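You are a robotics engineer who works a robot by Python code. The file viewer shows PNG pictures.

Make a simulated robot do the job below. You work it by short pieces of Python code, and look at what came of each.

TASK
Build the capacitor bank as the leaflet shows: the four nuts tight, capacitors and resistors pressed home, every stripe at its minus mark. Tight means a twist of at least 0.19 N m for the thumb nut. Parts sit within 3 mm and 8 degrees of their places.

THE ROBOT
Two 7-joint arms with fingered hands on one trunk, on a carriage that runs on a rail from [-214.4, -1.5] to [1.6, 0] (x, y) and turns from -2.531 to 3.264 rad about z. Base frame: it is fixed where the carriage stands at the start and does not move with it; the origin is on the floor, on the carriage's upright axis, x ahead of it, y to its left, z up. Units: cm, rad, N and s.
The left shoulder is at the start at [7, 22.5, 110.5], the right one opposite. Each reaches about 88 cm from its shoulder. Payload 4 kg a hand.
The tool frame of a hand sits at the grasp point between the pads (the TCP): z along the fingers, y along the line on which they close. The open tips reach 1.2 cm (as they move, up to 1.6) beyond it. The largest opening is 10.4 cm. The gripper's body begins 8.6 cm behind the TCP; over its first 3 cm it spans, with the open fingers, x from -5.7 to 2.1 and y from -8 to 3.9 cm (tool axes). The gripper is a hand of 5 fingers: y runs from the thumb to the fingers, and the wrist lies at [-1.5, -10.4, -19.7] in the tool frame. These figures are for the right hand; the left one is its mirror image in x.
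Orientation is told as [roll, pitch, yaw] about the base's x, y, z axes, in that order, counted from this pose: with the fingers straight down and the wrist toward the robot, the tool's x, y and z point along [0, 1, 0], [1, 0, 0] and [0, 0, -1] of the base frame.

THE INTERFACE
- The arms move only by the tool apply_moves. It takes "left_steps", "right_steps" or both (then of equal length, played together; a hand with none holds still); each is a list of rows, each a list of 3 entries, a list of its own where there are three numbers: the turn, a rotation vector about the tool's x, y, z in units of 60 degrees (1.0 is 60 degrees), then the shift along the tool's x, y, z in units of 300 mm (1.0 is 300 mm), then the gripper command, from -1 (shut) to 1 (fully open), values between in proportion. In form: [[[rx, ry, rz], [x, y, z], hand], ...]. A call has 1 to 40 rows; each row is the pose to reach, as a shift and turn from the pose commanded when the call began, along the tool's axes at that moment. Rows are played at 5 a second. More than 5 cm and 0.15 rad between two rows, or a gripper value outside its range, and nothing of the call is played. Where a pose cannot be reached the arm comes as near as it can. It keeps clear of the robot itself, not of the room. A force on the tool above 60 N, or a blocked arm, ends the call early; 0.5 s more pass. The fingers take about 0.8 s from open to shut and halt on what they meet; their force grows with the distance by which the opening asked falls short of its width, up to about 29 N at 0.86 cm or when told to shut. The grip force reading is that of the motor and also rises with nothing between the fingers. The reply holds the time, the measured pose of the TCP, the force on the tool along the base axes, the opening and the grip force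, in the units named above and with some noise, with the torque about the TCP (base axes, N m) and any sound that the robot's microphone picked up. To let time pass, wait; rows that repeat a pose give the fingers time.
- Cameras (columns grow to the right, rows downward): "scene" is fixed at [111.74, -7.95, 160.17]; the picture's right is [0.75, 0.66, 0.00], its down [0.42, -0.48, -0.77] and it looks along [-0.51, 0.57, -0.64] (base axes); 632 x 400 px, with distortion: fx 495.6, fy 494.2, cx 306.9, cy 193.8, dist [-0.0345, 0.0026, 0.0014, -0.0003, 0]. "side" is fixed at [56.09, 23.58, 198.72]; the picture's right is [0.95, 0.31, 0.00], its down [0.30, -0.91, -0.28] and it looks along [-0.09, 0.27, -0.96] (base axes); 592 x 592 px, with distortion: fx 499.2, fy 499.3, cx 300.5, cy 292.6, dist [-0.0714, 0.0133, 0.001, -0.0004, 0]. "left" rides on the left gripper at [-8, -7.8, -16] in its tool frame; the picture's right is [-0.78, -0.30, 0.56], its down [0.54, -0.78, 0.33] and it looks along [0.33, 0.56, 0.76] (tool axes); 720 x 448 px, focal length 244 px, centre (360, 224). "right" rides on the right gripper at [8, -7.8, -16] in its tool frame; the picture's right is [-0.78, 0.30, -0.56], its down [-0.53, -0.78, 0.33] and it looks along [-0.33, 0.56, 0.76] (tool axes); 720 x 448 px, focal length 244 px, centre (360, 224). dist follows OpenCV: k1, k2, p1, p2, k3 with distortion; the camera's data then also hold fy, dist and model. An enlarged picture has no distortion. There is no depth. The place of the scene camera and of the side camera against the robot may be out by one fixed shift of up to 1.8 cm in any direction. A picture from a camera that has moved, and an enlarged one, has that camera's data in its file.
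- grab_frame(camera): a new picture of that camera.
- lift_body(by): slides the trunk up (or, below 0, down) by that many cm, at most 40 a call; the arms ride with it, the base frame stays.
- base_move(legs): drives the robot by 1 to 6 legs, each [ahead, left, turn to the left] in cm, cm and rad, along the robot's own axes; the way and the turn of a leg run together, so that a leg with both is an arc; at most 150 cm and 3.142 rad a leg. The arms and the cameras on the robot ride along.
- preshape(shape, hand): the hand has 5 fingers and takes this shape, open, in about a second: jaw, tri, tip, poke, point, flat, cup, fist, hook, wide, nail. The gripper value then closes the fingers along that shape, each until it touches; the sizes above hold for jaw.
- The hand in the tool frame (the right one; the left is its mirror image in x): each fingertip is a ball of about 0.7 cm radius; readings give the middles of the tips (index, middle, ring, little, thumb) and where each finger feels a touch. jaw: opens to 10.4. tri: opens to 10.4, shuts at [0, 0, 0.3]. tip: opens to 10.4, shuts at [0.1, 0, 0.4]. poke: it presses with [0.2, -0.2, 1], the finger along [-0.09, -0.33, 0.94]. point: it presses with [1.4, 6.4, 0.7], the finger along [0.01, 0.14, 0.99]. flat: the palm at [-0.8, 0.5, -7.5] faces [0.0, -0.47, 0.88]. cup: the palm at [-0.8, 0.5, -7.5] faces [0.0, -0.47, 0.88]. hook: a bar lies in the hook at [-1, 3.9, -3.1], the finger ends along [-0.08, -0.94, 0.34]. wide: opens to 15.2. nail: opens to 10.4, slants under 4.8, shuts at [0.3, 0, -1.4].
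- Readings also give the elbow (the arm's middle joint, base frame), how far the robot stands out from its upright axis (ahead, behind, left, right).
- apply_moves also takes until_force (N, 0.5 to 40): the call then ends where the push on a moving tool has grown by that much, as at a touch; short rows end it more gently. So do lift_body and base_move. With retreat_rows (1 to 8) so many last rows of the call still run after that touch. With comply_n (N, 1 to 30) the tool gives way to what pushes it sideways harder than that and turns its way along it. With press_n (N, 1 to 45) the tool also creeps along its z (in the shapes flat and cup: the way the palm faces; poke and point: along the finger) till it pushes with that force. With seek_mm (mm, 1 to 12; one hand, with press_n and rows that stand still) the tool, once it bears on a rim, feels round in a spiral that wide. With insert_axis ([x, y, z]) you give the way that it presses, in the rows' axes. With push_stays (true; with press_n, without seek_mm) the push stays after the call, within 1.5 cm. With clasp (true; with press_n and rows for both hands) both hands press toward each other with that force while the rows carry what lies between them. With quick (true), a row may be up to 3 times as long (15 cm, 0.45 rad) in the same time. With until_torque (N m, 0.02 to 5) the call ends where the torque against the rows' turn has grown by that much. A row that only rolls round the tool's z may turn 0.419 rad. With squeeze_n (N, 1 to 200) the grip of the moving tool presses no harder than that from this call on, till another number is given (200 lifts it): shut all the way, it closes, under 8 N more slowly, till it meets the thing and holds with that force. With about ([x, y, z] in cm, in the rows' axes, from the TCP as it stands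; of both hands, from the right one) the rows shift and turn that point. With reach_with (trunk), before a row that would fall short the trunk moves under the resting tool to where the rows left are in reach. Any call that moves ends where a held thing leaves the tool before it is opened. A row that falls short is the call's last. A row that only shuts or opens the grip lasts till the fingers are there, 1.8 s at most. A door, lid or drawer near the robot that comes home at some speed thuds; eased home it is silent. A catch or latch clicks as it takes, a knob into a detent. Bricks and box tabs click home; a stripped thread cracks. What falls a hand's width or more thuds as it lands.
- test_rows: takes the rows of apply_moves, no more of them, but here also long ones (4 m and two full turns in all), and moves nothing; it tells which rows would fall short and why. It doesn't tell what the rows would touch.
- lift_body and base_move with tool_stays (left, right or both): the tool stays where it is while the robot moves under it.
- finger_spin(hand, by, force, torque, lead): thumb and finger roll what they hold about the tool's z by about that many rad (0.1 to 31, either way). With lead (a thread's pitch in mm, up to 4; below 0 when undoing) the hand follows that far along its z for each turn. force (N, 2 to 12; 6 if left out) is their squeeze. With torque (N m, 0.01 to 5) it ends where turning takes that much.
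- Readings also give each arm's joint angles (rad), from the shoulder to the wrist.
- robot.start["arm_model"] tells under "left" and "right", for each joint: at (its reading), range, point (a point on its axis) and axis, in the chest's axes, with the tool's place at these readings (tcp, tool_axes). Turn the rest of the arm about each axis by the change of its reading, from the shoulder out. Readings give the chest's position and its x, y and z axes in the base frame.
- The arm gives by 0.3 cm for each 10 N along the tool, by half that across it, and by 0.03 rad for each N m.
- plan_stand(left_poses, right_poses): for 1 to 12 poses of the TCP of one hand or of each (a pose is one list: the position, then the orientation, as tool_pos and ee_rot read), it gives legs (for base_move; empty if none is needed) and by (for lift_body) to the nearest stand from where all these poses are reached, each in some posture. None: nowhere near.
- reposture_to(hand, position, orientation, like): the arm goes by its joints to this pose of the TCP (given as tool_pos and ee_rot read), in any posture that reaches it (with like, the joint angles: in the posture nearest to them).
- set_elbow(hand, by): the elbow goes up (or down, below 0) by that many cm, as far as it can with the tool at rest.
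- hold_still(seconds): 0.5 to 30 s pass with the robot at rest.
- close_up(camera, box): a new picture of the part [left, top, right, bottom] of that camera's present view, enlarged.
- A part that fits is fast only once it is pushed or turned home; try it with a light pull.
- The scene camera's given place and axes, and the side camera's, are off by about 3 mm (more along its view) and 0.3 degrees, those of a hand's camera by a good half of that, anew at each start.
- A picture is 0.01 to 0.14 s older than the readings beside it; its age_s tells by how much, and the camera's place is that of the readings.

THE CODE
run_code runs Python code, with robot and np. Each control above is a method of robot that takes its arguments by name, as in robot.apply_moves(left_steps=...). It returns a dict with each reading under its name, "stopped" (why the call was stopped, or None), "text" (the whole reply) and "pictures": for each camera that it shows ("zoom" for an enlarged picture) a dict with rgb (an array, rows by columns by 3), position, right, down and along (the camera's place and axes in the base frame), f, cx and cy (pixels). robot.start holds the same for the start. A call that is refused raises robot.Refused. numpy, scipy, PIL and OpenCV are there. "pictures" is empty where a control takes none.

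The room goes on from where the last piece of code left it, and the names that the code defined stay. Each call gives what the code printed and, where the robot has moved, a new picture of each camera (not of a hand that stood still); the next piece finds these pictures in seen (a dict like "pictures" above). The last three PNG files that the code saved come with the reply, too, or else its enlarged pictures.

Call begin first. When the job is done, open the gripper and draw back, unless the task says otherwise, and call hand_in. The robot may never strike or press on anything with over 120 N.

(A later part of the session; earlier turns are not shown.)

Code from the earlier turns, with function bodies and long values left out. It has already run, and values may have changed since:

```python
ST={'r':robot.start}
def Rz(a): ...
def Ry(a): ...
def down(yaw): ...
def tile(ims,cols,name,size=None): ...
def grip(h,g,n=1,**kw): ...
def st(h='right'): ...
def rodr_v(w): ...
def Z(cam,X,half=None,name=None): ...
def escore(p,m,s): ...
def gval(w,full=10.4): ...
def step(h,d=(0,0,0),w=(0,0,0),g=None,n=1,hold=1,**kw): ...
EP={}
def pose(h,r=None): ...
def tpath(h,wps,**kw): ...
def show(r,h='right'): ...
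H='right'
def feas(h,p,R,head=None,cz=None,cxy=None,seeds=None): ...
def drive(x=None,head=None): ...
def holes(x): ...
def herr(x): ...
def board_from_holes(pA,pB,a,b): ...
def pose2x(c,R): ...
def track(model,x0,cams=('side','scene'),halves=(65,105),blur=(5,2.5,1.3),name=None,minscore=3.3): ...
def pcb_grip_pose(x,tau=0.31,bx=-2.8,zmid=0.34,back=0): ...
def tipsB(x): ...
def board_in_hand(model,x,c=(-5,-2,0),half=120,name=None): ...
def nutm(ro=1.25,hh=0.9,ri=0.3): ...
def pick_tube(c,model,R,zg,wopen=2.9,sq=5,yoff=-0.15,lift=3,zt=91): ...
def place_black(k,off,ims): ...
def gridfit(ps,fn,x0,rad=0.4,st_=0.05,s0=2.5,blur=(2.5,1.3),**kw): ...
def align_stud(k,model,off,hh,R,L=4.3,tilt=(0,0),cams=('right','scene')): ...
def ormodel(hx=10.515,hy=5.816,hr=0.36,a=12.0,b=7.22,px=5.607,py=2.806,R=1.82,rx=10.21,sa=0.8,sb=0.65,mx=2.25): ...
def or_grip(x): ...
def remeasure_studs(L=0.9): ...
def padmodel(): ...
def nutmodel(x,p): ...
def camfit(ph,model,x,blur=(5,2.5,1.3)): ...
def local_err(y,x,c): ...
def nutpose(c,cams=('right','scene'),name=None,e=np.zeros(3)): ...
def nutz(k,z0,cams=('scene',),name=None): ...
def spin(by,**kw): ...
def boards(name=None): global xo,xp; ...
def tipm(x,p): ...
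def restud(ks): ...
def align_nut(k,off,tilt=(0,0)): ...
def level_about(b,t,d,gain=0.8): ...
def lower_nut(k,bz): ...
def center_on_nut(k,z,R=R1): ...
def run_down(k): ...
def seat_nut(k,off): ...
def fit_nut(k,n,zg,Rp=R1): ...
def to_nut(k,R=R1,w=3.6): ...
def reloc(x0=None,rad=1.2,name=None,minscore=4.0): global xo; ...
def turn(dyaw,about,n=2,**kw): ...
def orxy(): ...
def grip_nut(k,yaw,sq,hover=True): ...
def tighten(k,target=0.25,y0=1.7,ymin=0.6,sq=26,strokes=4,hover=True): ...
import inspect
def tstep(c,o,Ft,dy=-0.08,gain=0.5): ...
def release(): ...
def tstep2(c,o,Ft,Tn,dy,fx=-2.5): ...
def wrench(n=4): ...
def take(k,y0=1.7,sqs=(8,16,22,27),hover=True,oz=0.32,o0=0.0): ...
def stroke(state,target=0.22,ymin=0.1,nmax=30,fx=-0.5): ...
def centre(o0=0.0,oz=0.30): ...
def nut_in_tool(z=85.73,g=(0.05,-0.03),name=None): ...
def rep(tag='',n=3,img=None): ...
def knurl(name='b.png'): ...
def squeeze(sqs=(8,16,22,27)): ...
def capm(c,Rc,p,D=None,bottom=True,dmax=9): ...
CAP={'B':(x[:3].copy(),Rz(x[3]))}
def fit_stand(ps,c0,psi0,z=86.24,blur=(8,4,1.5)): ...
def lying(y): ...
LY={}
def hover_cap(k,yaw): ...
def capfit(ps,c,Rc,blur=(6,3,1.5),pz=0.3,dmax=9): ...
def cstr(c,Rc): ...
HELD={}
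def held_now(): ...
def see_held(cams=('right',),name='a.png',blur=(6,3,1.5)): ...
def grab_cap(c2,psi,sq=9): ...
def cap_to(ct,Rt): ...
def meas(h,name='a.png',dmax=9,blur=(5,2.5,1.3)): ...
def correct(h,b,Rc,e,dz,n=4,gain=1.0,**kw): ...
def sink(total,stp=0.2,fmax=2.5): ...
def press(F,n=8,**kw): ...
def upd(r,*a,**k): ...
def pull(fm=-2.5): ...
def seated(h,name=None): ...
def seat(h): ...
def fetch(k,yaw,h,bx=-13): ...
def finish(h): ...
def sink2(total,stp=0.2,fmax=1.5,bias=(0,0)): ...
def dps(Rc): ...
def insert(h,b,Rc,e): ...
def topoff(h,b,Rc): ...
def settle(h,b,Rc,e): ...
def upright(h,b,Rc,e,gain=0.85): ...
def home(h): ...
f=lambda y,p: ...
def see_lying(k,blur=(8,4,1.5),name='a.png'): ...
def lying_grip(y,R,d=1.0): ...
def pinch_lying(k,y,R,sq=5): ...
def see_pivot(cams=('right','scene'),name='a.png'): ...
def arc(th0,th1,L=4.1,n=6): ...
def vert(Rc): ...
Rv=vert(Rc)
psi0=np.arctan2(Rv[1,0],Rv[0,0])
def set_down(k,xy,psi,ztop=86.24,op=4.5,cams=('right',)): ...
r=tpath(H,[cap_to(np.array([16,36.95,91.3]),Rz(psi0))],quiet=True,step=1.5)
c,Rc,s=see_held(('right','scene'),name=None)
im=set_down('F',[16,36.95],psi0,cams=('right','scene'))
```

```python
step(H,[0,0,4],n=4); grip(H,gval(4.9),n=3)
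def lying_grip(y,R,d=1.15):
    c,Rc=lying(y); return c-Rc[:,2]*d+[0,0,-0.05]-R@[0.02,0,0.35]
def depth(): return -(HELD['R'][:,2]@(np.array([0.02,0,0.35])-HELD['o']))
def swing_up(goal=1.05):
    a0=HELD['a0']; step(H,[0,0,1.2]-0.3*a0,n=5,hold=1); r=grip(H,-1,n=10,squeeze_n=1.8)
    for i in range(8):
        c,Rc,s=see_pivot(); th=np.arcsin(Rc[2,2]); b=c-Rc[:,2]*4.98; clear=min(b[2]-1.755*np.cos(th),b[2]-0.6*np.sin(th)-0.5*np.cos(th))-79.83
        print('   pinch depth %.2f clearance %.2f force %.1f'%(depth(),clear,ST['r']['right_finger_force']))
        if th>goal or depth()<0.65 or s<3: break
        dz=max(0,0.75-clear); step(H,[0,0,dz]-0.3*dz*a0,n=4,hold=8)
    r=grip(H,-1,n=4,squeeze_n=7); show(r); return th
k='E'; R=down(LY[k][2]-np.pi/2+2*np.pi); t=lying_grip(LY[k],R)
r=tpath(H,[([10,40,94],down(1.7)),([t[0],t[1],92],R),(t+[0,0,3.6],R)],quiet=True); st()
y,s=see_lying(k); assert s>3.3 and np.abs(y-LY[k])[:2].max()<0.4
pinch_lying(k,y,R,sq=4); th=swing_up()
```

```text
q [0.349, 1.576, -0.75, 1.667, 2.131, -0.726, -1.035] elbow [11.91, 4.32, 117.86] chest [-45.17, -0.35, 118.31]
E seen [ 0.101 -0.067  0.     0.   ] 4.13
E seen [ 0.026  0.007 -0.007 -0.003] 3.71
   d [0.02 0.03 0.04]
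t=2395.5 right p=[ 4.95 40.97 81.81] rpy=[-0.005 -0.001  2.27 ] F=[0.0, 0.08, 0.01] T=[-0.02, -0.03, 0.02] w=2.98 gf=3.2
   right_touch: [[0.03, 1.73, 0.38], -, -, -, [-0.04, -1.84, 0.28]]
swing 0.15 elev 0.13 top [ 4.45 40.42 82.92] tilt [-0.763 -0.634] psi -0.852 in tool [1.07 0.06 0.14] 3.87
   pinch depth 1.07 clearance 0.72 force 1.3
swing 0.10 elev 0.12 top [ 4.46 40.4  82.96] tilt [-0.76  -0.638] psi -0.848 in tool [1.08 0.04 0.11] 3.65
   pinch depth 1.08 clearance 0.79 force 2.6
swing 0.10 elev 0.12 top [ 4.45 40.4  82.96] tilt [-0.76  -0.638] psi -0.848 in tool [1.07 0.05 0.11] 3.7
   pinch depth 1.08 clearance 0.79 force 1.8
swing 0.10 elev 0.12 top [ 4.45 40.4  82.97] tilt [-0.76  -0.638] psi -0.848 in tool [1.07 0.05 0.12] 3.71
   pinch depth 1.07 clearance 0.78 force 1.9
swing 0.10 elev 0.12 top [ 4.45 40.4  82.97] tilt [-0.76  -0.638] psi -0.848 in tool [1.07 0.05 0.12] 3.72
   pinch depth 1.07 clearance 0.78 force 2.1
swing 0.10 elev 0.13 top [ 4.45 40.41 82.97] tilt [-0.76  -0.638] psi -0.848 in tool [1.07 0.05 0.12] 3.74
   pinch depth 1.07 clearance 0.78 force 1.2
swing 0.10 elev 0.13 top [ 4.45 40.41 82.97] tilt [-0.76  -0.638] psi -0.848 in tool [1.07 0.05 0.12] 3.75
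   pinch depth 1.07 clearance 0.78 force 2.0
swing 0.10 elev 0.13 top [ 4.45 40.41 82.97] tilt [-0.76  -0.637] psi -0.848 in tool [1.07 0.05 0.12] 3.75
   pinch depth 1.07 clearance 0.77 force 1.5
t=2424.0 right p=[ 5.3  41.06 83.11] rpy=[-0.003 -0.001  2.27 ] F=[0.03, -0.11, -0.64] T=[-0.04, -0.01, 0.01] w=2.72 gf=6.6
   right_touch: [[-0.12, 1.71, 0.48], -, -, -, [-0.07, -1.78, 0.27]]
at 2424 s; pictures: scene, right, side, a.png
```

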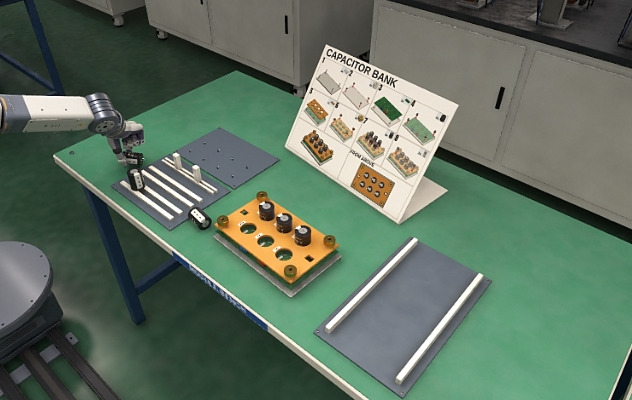

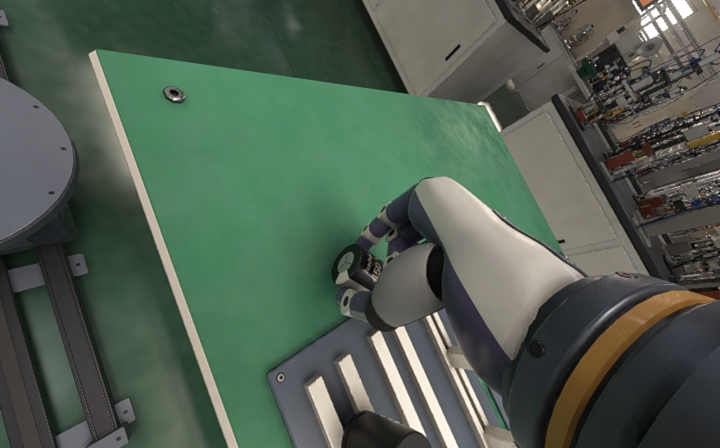

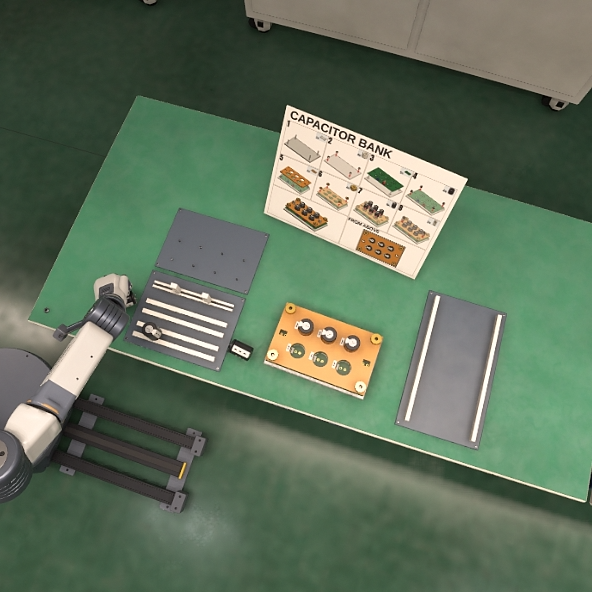

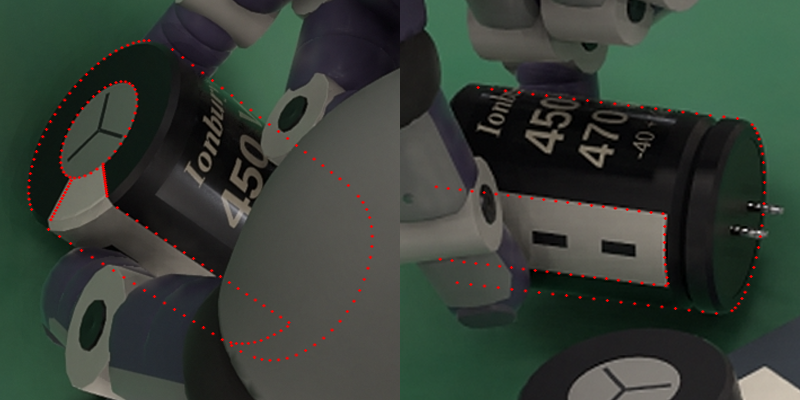

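```python
a0=HELD['a0']; step(H,1.5*a0,n=5,hold=2)
for q in (3.0,1.8,1.2):
    r=grip(H,-1,n=12,squeeze_n=q); show(r); c,Rc,s=see_pivot(); print(depth())
    if Rc[2,2]>0.25: break
```

```text
t=2428.1 right p=[ 4.1  40.23 83.05] rpy=[ 0.004 -0.001  2.271] F=[-0.03, -0.02, -0.39] T=[-0.02, -0.03, -0.04] w=2.73 gf=2.6
   right_touch: [[-0.06, 1.7, 0.49], -, -, -, [-0.01, -1.78, 0.32]]
swing 0.20 elev 0.19 top [ 3.27 39.57 82.9 ] tilt [-0.764 -0.617] psi -0.851 in tool [1.03 0.04 0.14] 3.88
1.0347027948706549
t=2431.1 right p=[ 4.1  40.23 83.05] rpy=[ 0.004 -0.001  2.271] F=[-0.01, 0.16, -0.57] T=[0.03, 0.0, 0.01] w=3.03 gf=1.6
   right_touch: [[0.0, 1.66, 0.38], -, -, -, [-0.01, -1.82, 0.31]]
swing 0.25 elev 0.24 top [ 3.29 39.53 82.99] tilt [-0.741 -0.628] psi -0.819 in tool [1.05 0.   0.05] 3.95
1.0764065891273313
t=2434.1 right p=[ 4.1  40.23 83.05] rpy=[ 0.004 -0.001  2.271] F=[0.0, 0.04, -0.45] T=[0.02, 0.04, 0.01] w=2.95 gf=1.4
   right_touch: [[0.01, 1.69, 0.42], -, -, -, [0.02, -1.85, 0.32]]
swing 0.35 elev 0.34 top [ 3.31 39.54 83.14] tilt [-0.725 -0.605] psi -0.821 in tool [ 1.04 -0.01 -0.1 ] 3.45
1.1068047505119742
at 2435 s; pictures: scene, right, side, a.png
```

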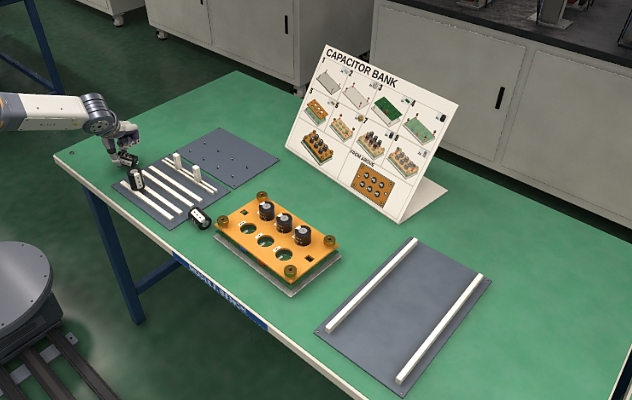

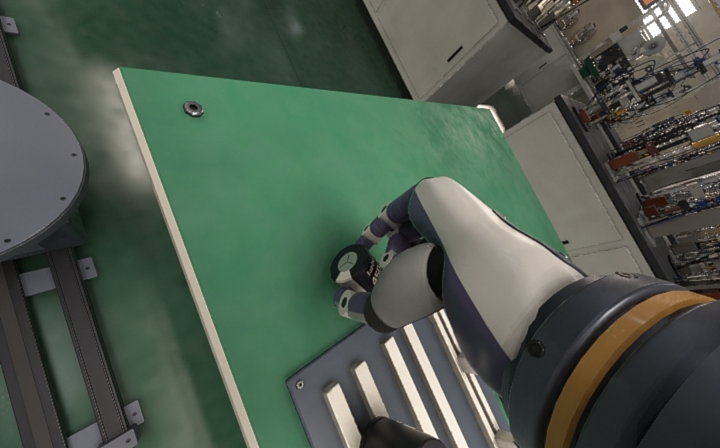

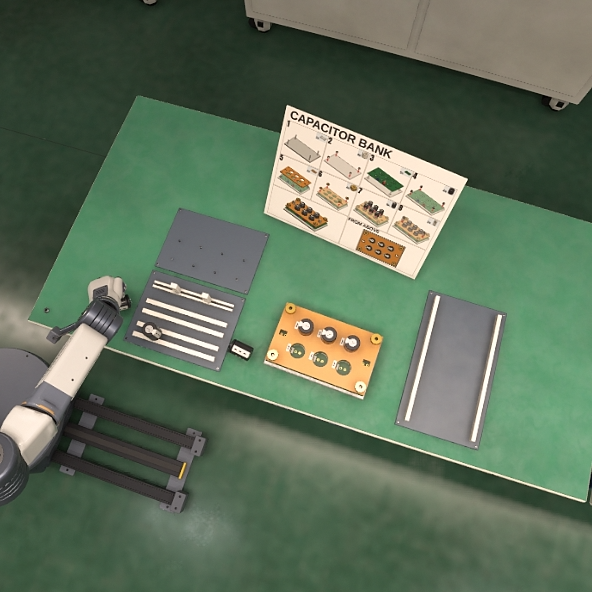

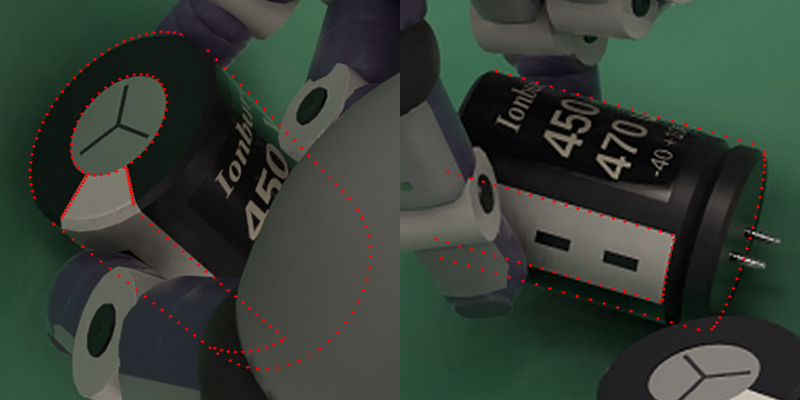

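```python
def swing_loop(goal=1.0,nmax=7):
    a0=HELD['a0']; last=-1; c,Rc=held_now()
    for i in range(nmax):
        th=np.arcsin(Rc[2,2]); b=c-Rc[:,2]*4.98; clear=min(b[2]-1.755*np.cos(th),b[2]-0.6*np.sin(th)-0.5*np.cos(th))-79.83
        print('   elev %.2f pinch depth %.2f clearance %.2f force %.1f'%(th,depth(),clear,ST['r']['right_finger_force']))
        if th>goal or depth()<0.68 or (th-last<0.015 and clear>0.4): break
        last=th; dz=max(0,0.7-clear); step(H,[0,0,dz]-0.2*dz*a0,n=4,hold=8); c,Rc,s=see_pivot()
        if s<3: break
    return th
th=swing_loop(); r=grip(H,-1,n=4,squeeze_n=6); show(r)
```

```text
elev 0.34 pinch depth 1.11 clearance 0.01 force 1.2
swing 0.60 elev 0.56 top [ 3.54 39.71 83.95] tilt [-0.671 -0.516] psi -0.791 in tool [ 0.85  0.02 -0.21] 3.67
   elev 0.56 pinch depth 1.00 clearance -0.02 force 1.6
swing 0.70 elev 0.68 top [ 3.68 39.93 84.74] tilt [-0.62 -0.47] psi -0.772 in tool [ 0.75  0.04 -0.27] 3.3
   elev 0.68 pinch depth 0.95 clearance 0.41 force 1.2
swing 0.75 elev 0.69 top [ 3.73 39.95 85.1 ] tilt [-0.616 -0.463] psi -0.776 in tool [ 0.75  0.03 -0.31] 3.47
   elev 0.69 pinch depth 0.98 clearance 0.74 force 1.4
t=2444.7 right p=[ 4.32 40.42 84.79] rpy=[ 0.004 -0.001  2.271] F=[0.16, -0.05, -0.63] T=[0.0, 0.02, 0.05] w=2.82 gf=6.4
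   right_touch: [[0.07, 1.68, 0.35], -, -, -, [-0.13, -1.77, 0.27]]
at 2445 s; pictures: scene, right, side, a.png
```

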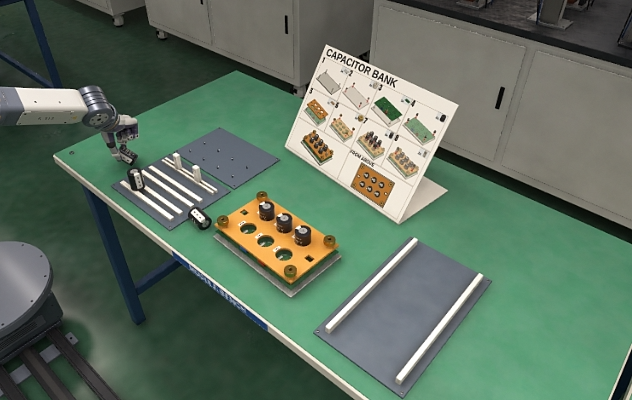

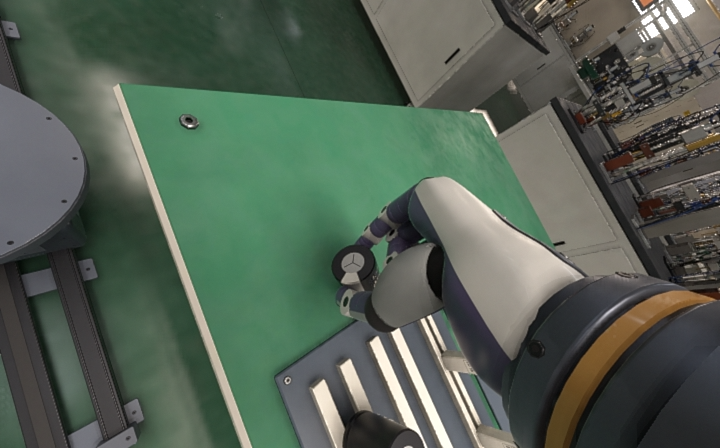

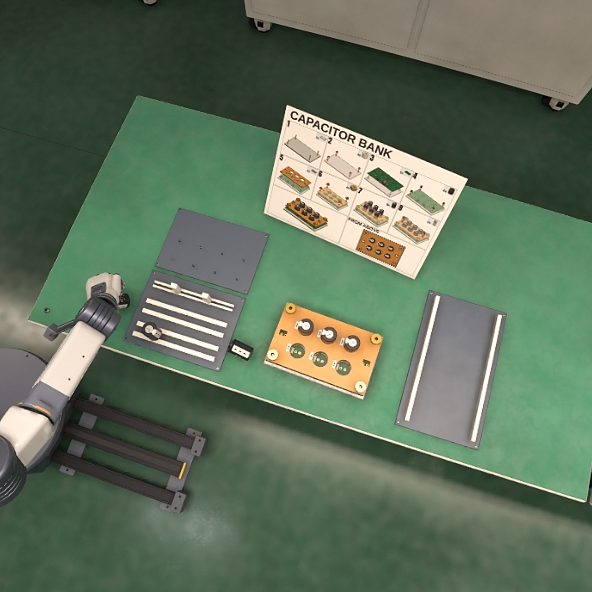

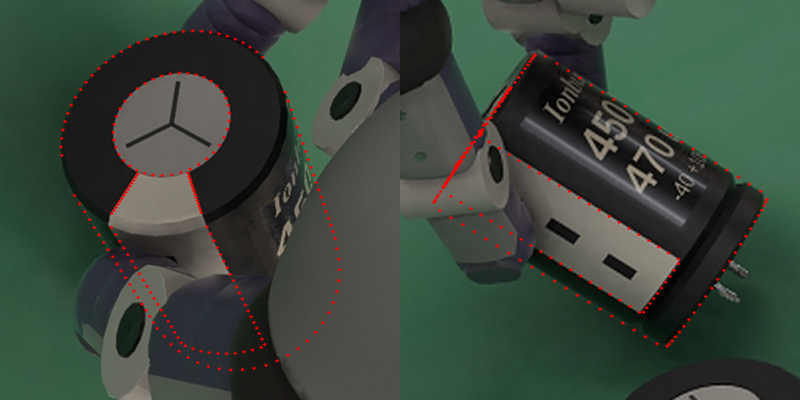

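```python
def tilt_hand(beta,n=8):
    p,R=pose(H); pv=p+R@[0.02,0,0.35]; R2=R@Ry(beta); return tpath(H,[(pv-R2@[0.02,0,0.35],R2)],quiet=True,astep=abs(beta)/n,hold=2)
tilt_hand(-0.45); st(); r=grip(H,-1,n=15,squeeze_n=1.2); c,Rc,s=see_pivot(); print(depth())
r=grip(H,-1,n=12); c,Rc,s=see_pivot(); print(depth()); r=grip(H,-1,n=4,squeeze_n=6); show(r)
```

```text
q [0.314, 1.73, -0.948, 2.012, 0.932, -0.199, -0.08] elbow [11.81, 2.7, 122.41] chest [-45.15, -0.31, 118.31]
swing 1.20 elev 0.72 top [ 3.77 39.95 85.04] tilt [-0.598 -0.455] psi -0.776 in tool [ 0.32  0.02 -0.5 ] 3.84
0.8969302562093145
swing 1.15 elev 0.74 top [ 3.76 39.9  85.07] tilt [-0.569 -0.47 ] psi -0.750 in tool [ 0.34 -0.01 -0.54] 3.68
0.9463889381344975
t=2454.6 right p=[ 4.15 40.21 84.7 ] rpy=[-0.446 -0.004  2.271] F=[0.12, 0.02, -0.42] T=[0.02, 0.03, 0.01] w=2.85 gf=6.0
   right_touch: [[-0.04, 1.72, 0.41], -, -, -, [0.04, -1.68, 0.33]]
at 2455 s; pictures: scene, right, side, a.png
```

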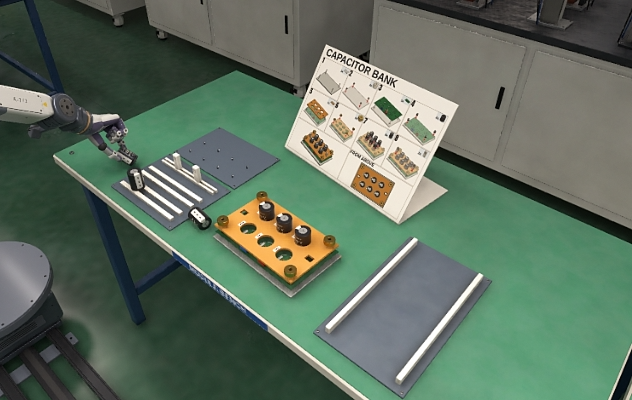

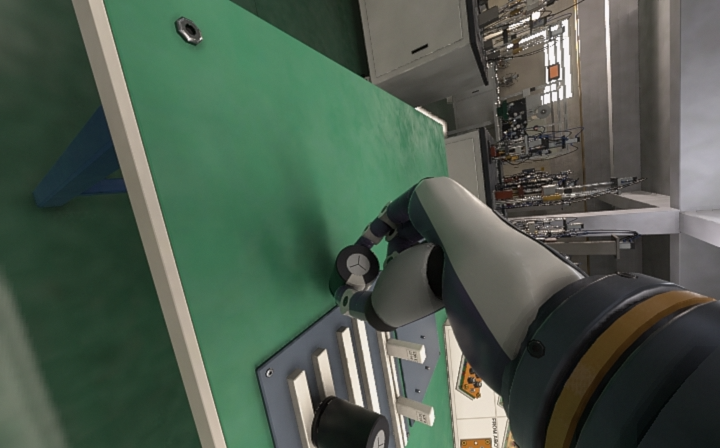

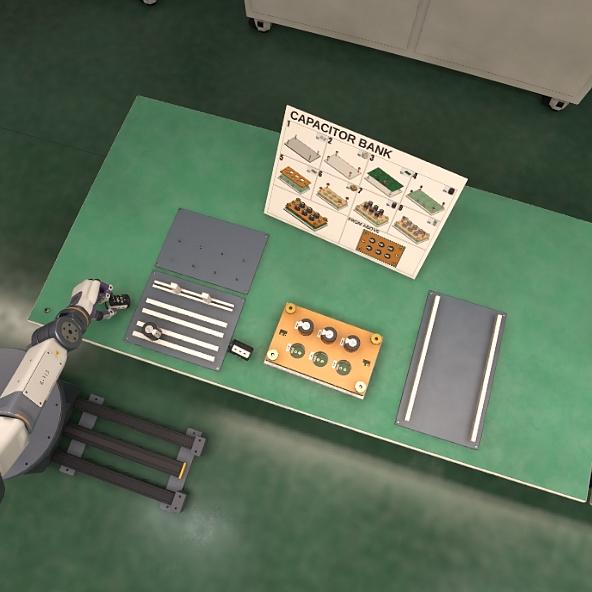

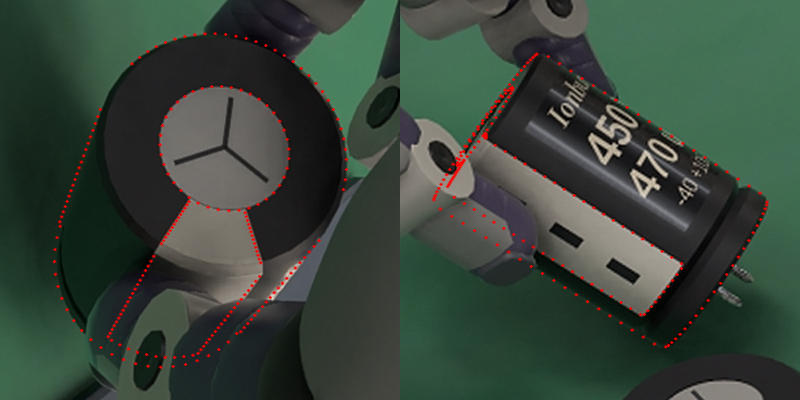

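```python
r=grip(H,-1,n=2,squeeze_n=7); step(H,[0,0,6.5],n=8,hold=1); tilt_hand(0.45); st(); c,Rc,s=see_held(('right','scene'),name=None)
Rv=vert(Rc); psi0=np.arctan2(Rv[1,0],Rv[0,0])-0.8; print(psi0)
r=tpath(H,[cap_to(np.array([8,40,92.5]),Rz(psi0))],quiet=True,astep=0.06); st(); c,Rc,s=see_held(('right','scene'),name=None); print(depth())
r=tpath(H,[cap_to(np.array([24,36.95,93]),Rz(psi0)),cap_to(np.array([24,36.95,89]),Rz(psi0))],quiet=True,step=1.5); st(); c,Rc,s=see_held(('right','scene'),name=None); assert s>3.3
im=set_down('E',[24,36.95],psi0,cams=('right','scene')); tile(im,1,'b.png')
```

```text
q [-0.661, 2.487, -0.55, 1.761, 0.904, 0.733, 0.784] elbow [0.67, 20.81, 138.4] chest [-45.16, -0.35, 118.47]
held top [ 4.06 40.19 91.77] tilt [-0.3   -0.254] psi -0.672 in tool [ 0.28 -0.01 -0.5 ] 3.96
-1.4556052742435437
   q [-0.534, 2.304, -0.644, 1.731, 1.025, 0.639, 1.412] elbow [4.92, 15.7, 136.48] chest [-45.16, -0.33, 118.42]
held top [ 8.06 39.96 92.49] tilt [-0.014  0.012] psi -1.480 in tool [ 0.35  0.01 -0.6 ] 4.1
0.9992217126329352
   q [-0.953, 2.03, -0.464, 0.991, 0.777, 1.065, 1.656] elbow [9.68, 15.53, 125.38] chest [-45.09, -0.26, 118.68]
held top [23.96 37.02 89.01] tilt [-0.003 -0.003] psi -1.437 in tool [ 0.34  0.03 -0.56] 3.68
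held top [23.98 37.01 87.35] tilt [0.006 0.017] psi -1.473 in tool [ 0.29  0.05 -0.49] 3.72
   z 86.09 F [ 0.4 -0.2 -0.6] 
   z 86.07 F [-0.   0.  -0.7] 
   z 85.68 F [ 0.2 -0.4 -0.5] 
   z 85.67 F [0.2 0.4 1.2] 
held top [24.01 36.92 86.24] tilt [-0.01  -0.011] psi -1.447 in tool [ 0.31  0.1  -0.49] 3.28
E stands at [23.91 37.01 86.24] -1.461 3.8
at 2477 s; pictures: scene, right, side, a.png, b.png
```

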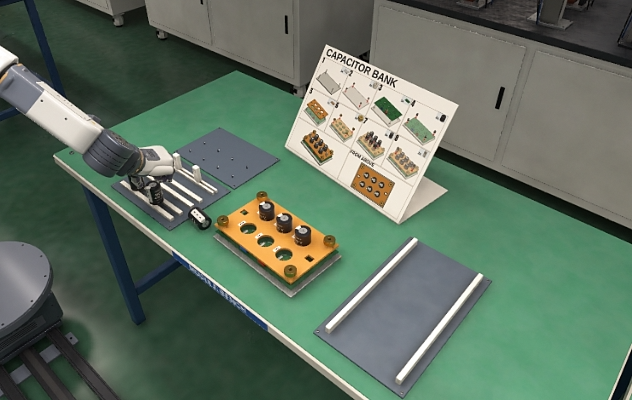

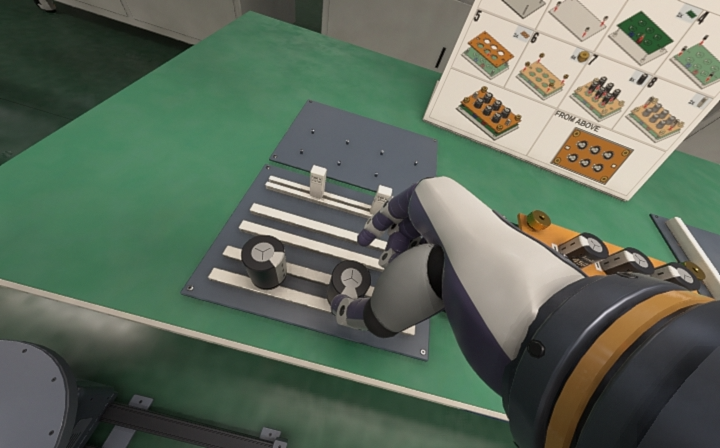

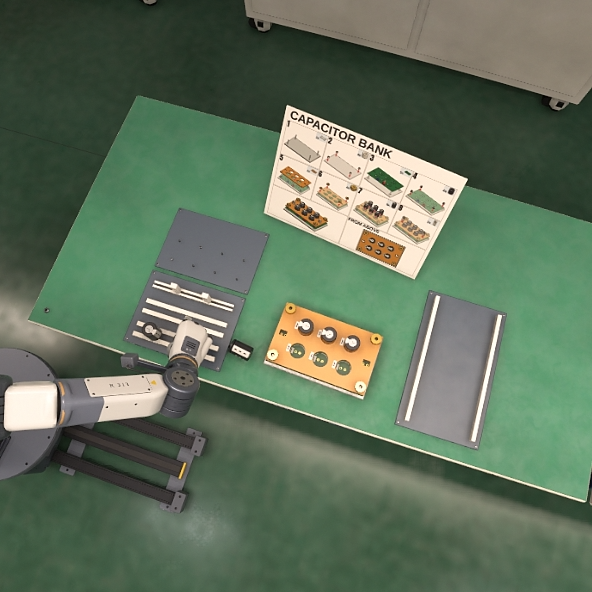

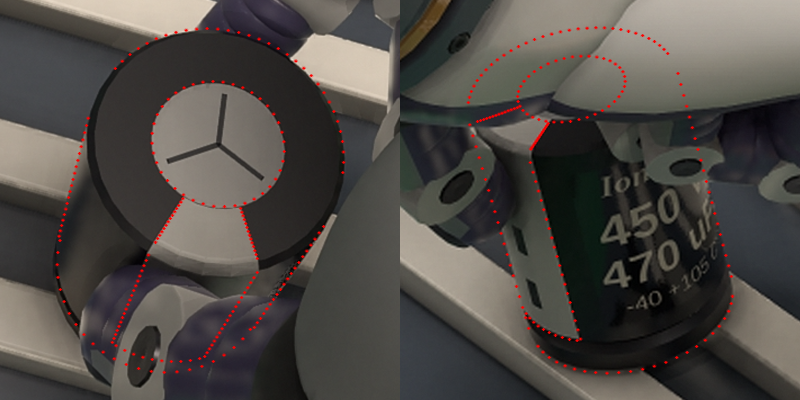

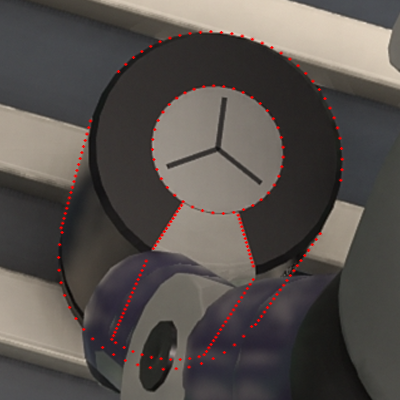

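```python
step(H,[0,0,5],n=5)
tpath(H,[([16,40,96],down(1.2)),([10,40,96],down(0.5))],quiet=True); st()
drive(-22,1.5); tpath(H,[([36,44,96],down(1.1))],quiet=True); st()
k='D'; LY[k][4]=81.58; R=down(LY[k][2]+np.pi/2)@Ry(-0.2); t=lying_grip(LY[k],R,d=1.0); grip(H,gval(4.9),n=3)
r=tpath(H,[([t[0],t[1],92],R),(t+[0,0,3.6],R)],quiet=True); st()
y,s=see_lying(k)
```

```text
q [-0.318, 2.318, -0.321, 2.066, 1.093, -0.749, 2.021] elbow [3.8, 11.96, 139.16] chest [-45.12, -0.21, 118.45]
base [-21.74   -0.04    1.499] None
   q [-0.37, 2.358, -0.461, 1.854, 1.119, -0.141, 1.454] elbow [26.1, 13.7, 139.75] chest [-22.04, -0.12, 118.41]
   q [-0.298, 1.953, -0.501, 1.827, 0.62, -0.276, 1.21] elbow [33.26, 8.32, 129.06] chest [-22.09, -0.12, 118.36]
D seen [-0.067 -0.113 -0.    -0.004] 5.29
at 2490 s; pictures: scene, right, left, side, a.png
```

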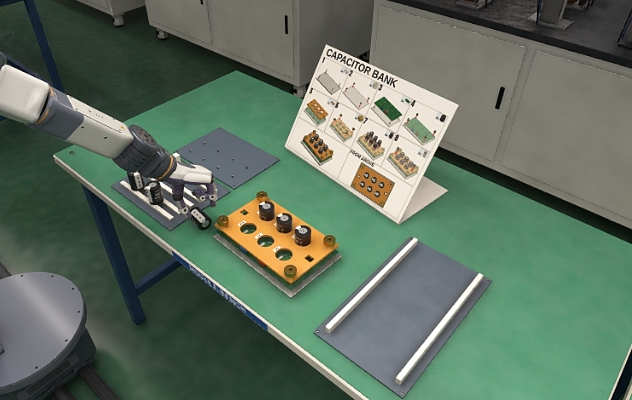

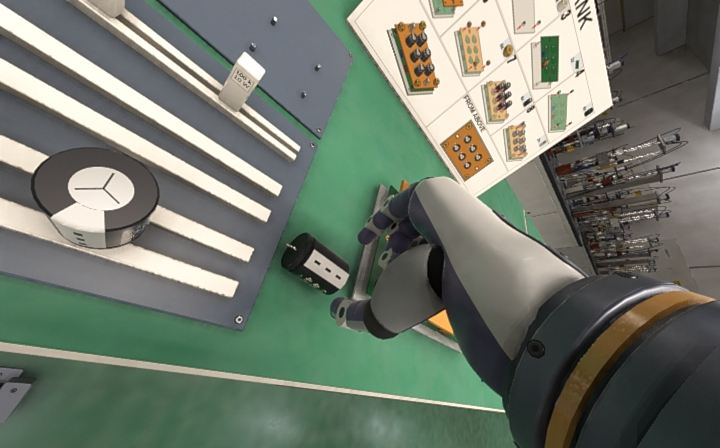

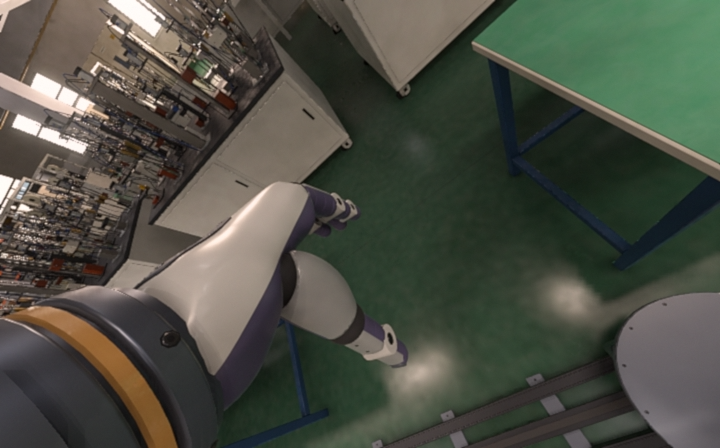

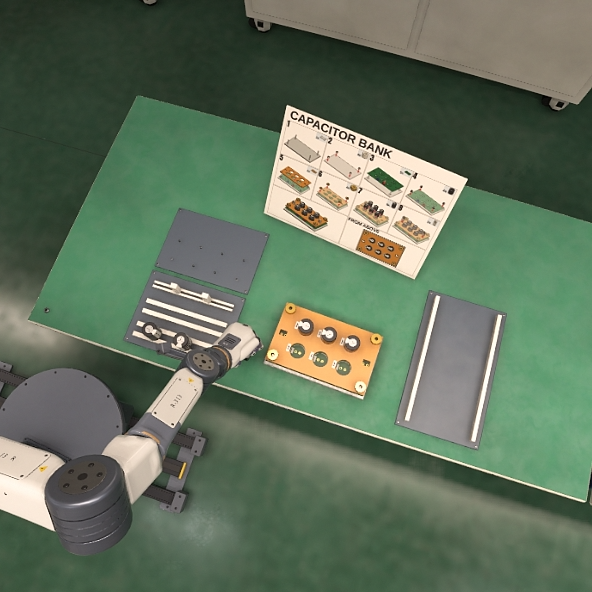

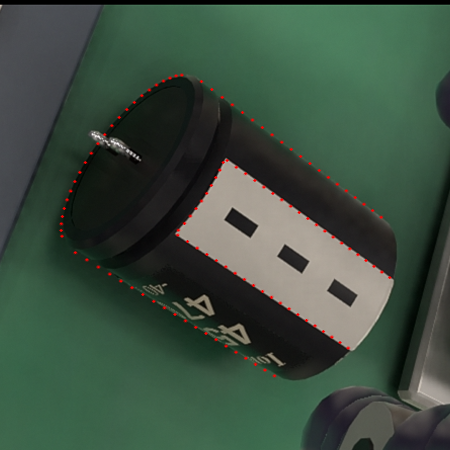

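```python
step(H,[0,0,2],n=3); r=robot.set_elbow(hand=H,by=-14); EP.pop(H,None); upd(r); st()
tpath(H,[(t+[0,0,3.6],R)],quiet=True)
def lying_grip(y,R,d=1.05):
    c,Rc=lying(y); return c-Rc[:,2]*d+[0,0,-0.05]-R@[0.02,0,0.35]
y,s=see_lying(k); assert s>3.3
pinch_lying(k,y,R,sq=7); step(H,[0,0,2],n=5); step(H,[0,0,7],n=7); c,Rc,s=see_pivot(); print(depth()); assert s>3 and depth()>0.8
p,R=pose(H); R2=down(1.0)@Ry(0.1)
for tt in ([39,60,91],[39,61,84.6]): print(feas(H,tt,R2,1.5,118.5,(-22,0)),feas(H,tt,R2@Ry(0.35),1.5,118.5,(-22,0)))
r=tpath(H,[([38,50,92],R),([39,61,91],R2)],quiet=True,step=1.5,astep=0.06); st(); c,Rc,s=see_pivot(); print(depth())
```

```text
q [1.463, 1.73, -1.808, 1.85, 1.031, -0.674, 0.408] elbow [34.35, -0.75, 118.12] chest [-21.97, -0.1, 118.09]
D seen [ 0.043 -0.082 -0.003 -0.003] 4.94
D seen [ 0.026 -0.069 -0.005  0.019] 4.82
   d [ 0.   -0.04 -0.05]
t=2501.2 right p=[38.56 39.58 81.99] rpy=[-0.198  0.004  1.44 ] F=[0.03, 0.02, 0.06] T=[-0.02, 0.01, -0.01] w=2.82 gf=6.7
   right_touch: [[-0.04, 1.52, 0.39], -, -, -, [-0.05, -1.74, 0.29]]
swing -0.10 elev 0.06 top [39.55 39.39 90.56] tilt [ 0.985 -0.162] psi -2.016 in tool [-0.9  -0.06  0.53] 5.07
0.9387549183543175
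(1.05, array([ 1.03,  1.13, -0.99,  1.19,  1.07, -0.96,  0.61]), array([ 32.,  18., 111.])) (1.06, array([ 0.91,  1.19, -0.91,  1.1 ,  1.53, -0.75,  0.41]), array([ 33.,  15., 111.]))
(1.03, array([ 0.96,  1.05, -1.02,  1.06,  1.05, -0.83,  0.6 ]), array([ 31.,  19., 109.])) (0.92, array([ 0.86,  1.08, -0.93,  0.95,  1.59, -0.65,  0.29]), array([ 31.,  17., 108.]))
   q [1.454, 1.141, -1.644, 1.145, 1.29, -0.784, 0.682] elbow [32.17, 18.89, 116.26] chest [-21.99, -0.12, 118.33]
swing -0.30 elev -0.12 top [39.56 60.55 90.56] tilt [ 0.805 -0.581] psi -1.990 in tool [-0.87 -0.08  0.35] 2.84
0.8934978445845188
at 2509 s; pictures: scene, right, side, a.png
```

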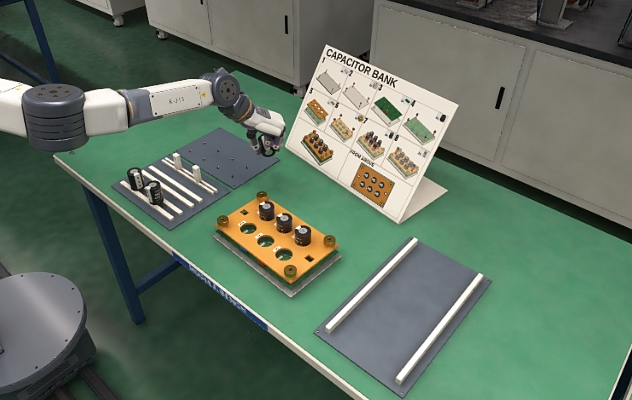

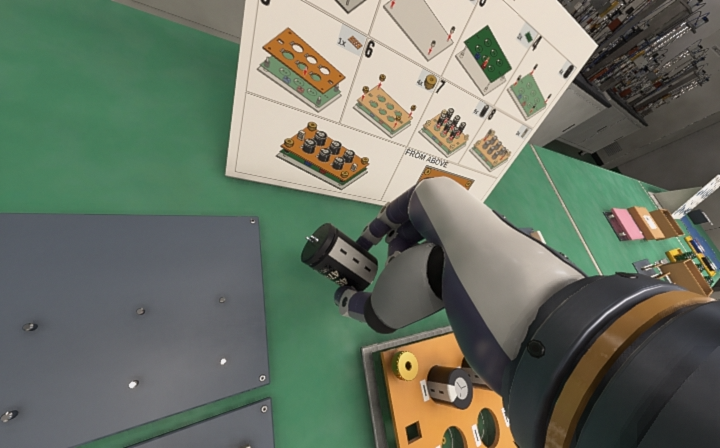

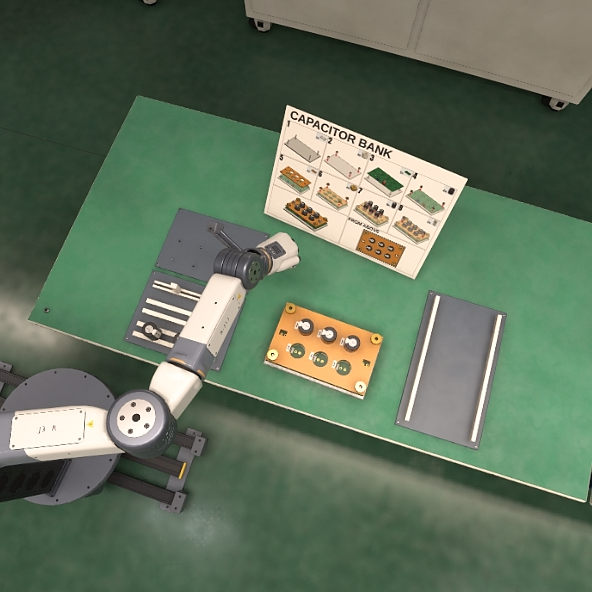

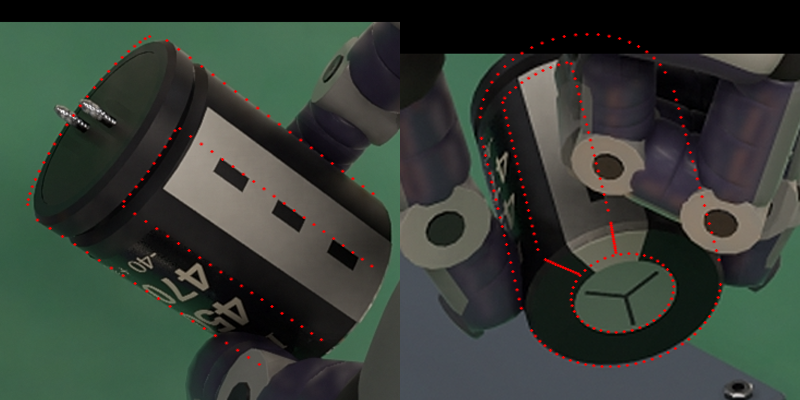

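```python
def see_pivot(cams=('right','scene'),name='a.png'):
    wrench(1); p,R=pose(H); pv=np.array([0.02,0,0.35]); ps=[Z(k,p+R@[0.5,0,1.4],95 if k=='right' else 32) for k in cams]; best=[]
    for th in np.arange(-2.0,2.01,0.05):
        Q=Ry(th); c=p+R@(pv+Q@(HELD['o0']-pv)); Rc=R@Q@HELD['R0']
        if Rc[2,2]>-0.75: best.append((sum(escore(q,capm(c,Rc,q),4) for q in ps),th,c,Rc))
    s0,th,c,Rc=max(best,key=lambda o:o[0]); c,Rc,s,ims=capfit(ps,c,Rc,blur=(4,2,1.3))
    HELD['o']=R.T@(c-p); HELD['R']=R.T@Rc; print('swing %.2f'%th,'elev %.2f'%np.arcsin(Rc[2,2]),cstr(c,Rc),'in tool',HELD['o'].round(2),round(s,2)); tile(ims,len(ims),name); return c,Rc,s
r=tpath(H,[([39,61,83.5],R2)],quiet=True,step=0.8,until_force=2); c,Rc,s=see_pivot(); print(depth())
HELD['a0']=Rc[:,2]*[1,1,0]/np.linalg.norm(Rc[:2,2])
for q in (3.0,1.8,1.3):
    r=grip(H,-1,n=12,squeeze_n=q); show(r); c,Rc,s=see_pivot(); print(depth())
    if Rc[2,2]>0.33 or depth()<0.7: break
```

```text
swing -0.15 elev -0.19 top [39.72 60.45 83.06] tilt [ 0.814 -0.55 ] psi -1.444 in tool [-0.93 -0.03  0.39] 4.31
0.9500307766686471
t=2515.5 right p=[38.98 60.91 83.59] rpy=[ 0.093 -0.002  0.996] F=[0.03, -0.12, -0.44] T=[-0.02, -0.01, -0.02] w=3.0 gf=2.9
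   right_touch: [[-0.03, 1.64, 0.41], -, -, -, [0.01, -1.81, 0.26]]
swing -0.05 elev -0.11 top [39.75 60.41 83.1 ] tilt [ 0.832 -0.543] psi -1.710 in tool [-0.97 -0.04  0.36] 4.31
0.9885937418332714
t=2518.5 right p=[38.98 60.91 83.59] rpy=[ 0.093 -0.002  0.996] F=[0.19, 0.01, -0.5] T=[0.01, 0.01, -0.02] w=2.88 gf=2.3
   right_touch: [[0.02, 1.67, 0.42], -, -, -, [0.01, -1.77, 0.34]]
swing -0.60 elev 0.42 top [39.63 60.57 83.47] tilt [ 0.786 -0.467] psi 3.020 in tool [-0.75  0.04  0.02] 3.68
0.8290590107495529
at 2519 s; pictures: scene, right, side, a.png
```

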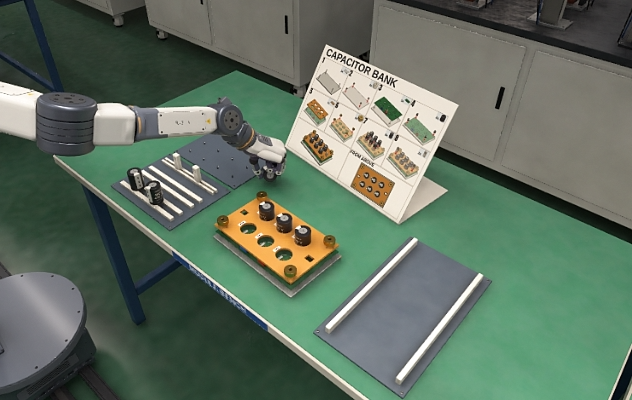

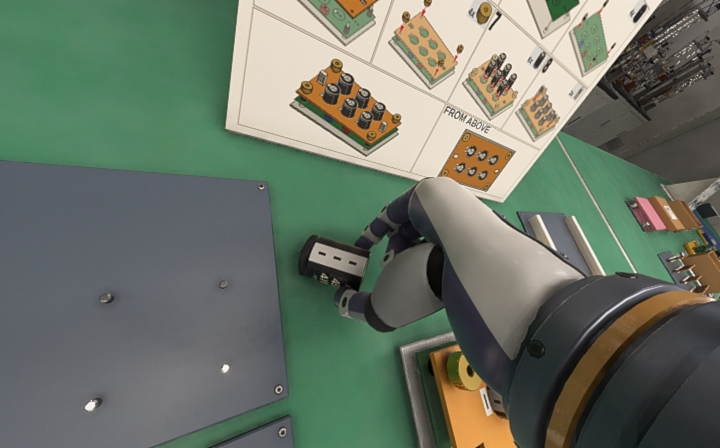

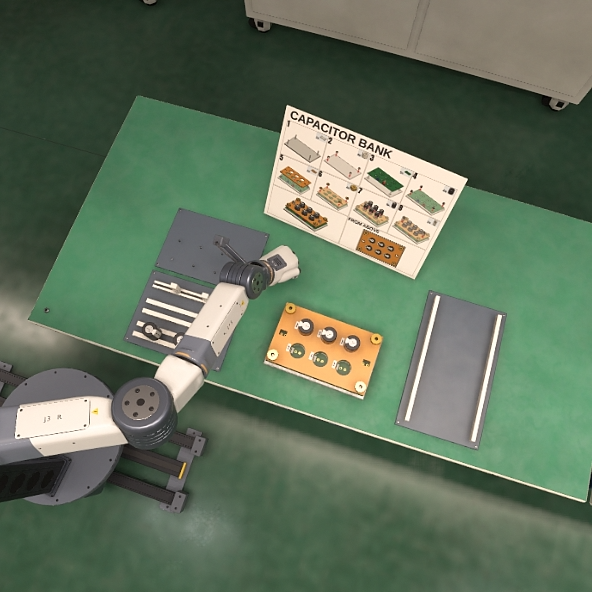

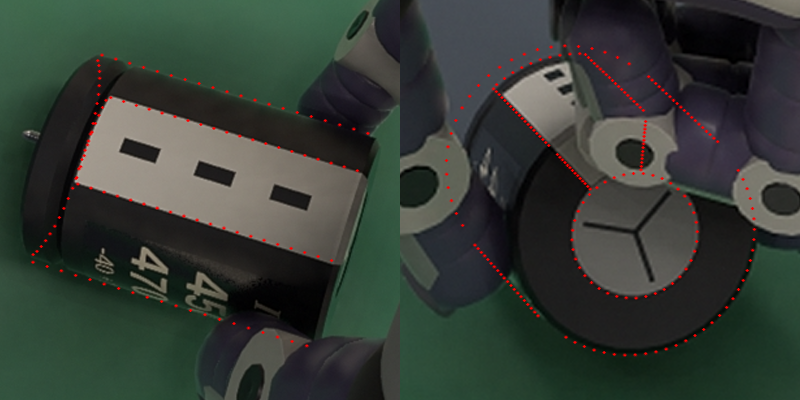

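```python
src=inspect.getsource(capm).replace("part='near' if v@a>0.5 else 'far'","part='near' if (p['position']-b)@a>0 else 'far'"); exec(src)
step(H,[0,0,0.3],n=2); tilt_hand(0.35); c,Rc,s=see_pivot(); print(depth())
th=swing_loop(goal=0.7,nmax=4); r=grip(H,-1,n=4,squeeze_n=7); show(r); c,Rc,s=see_pivot(); print(depth())
```

```text
swing -1.15 elev 0.52 top [39.74 60.62 83.87] tilt [ 0.75  -0.435] psi 2.991 in tool [-0.61  0.05 -0.19] 3.26
0.8010398250037138
   elev 0.52 pinch depth 0.80 clearance 0.03 force 2.3
swing -1.40 elev 0.79 top [39.41 60.71 84.53] tilt [ 0.607 -0.361] psi 2.867 in tool [-0.36  0.03 -0.25] 3.47
   elev 0.79 pinch depth 0.70 clearance -0.06 force 1.7
t=2526.7 right p=[39.02 60.92 84.46] rpy=[ 0.445 -0.003  0.999] F=[0.04, -0.17, -0.54] T=[-0.01, 0.01, 0.0] w=2.89 gf=6.7
   right_touch: [[0.0, 1.62, 0.36], -, -, -, [0.0, -1.75, 0.27]]
swing -1.35 elev 0.80 top [39.39 60.73 84.5 ] tilt [ 0.594 -0.363] psi 2.842 in tool [-0.36  0.04 -0.22] 3.43
0.6563810186937112
at 2527 s; pictures: scene, right, side, a.png
```

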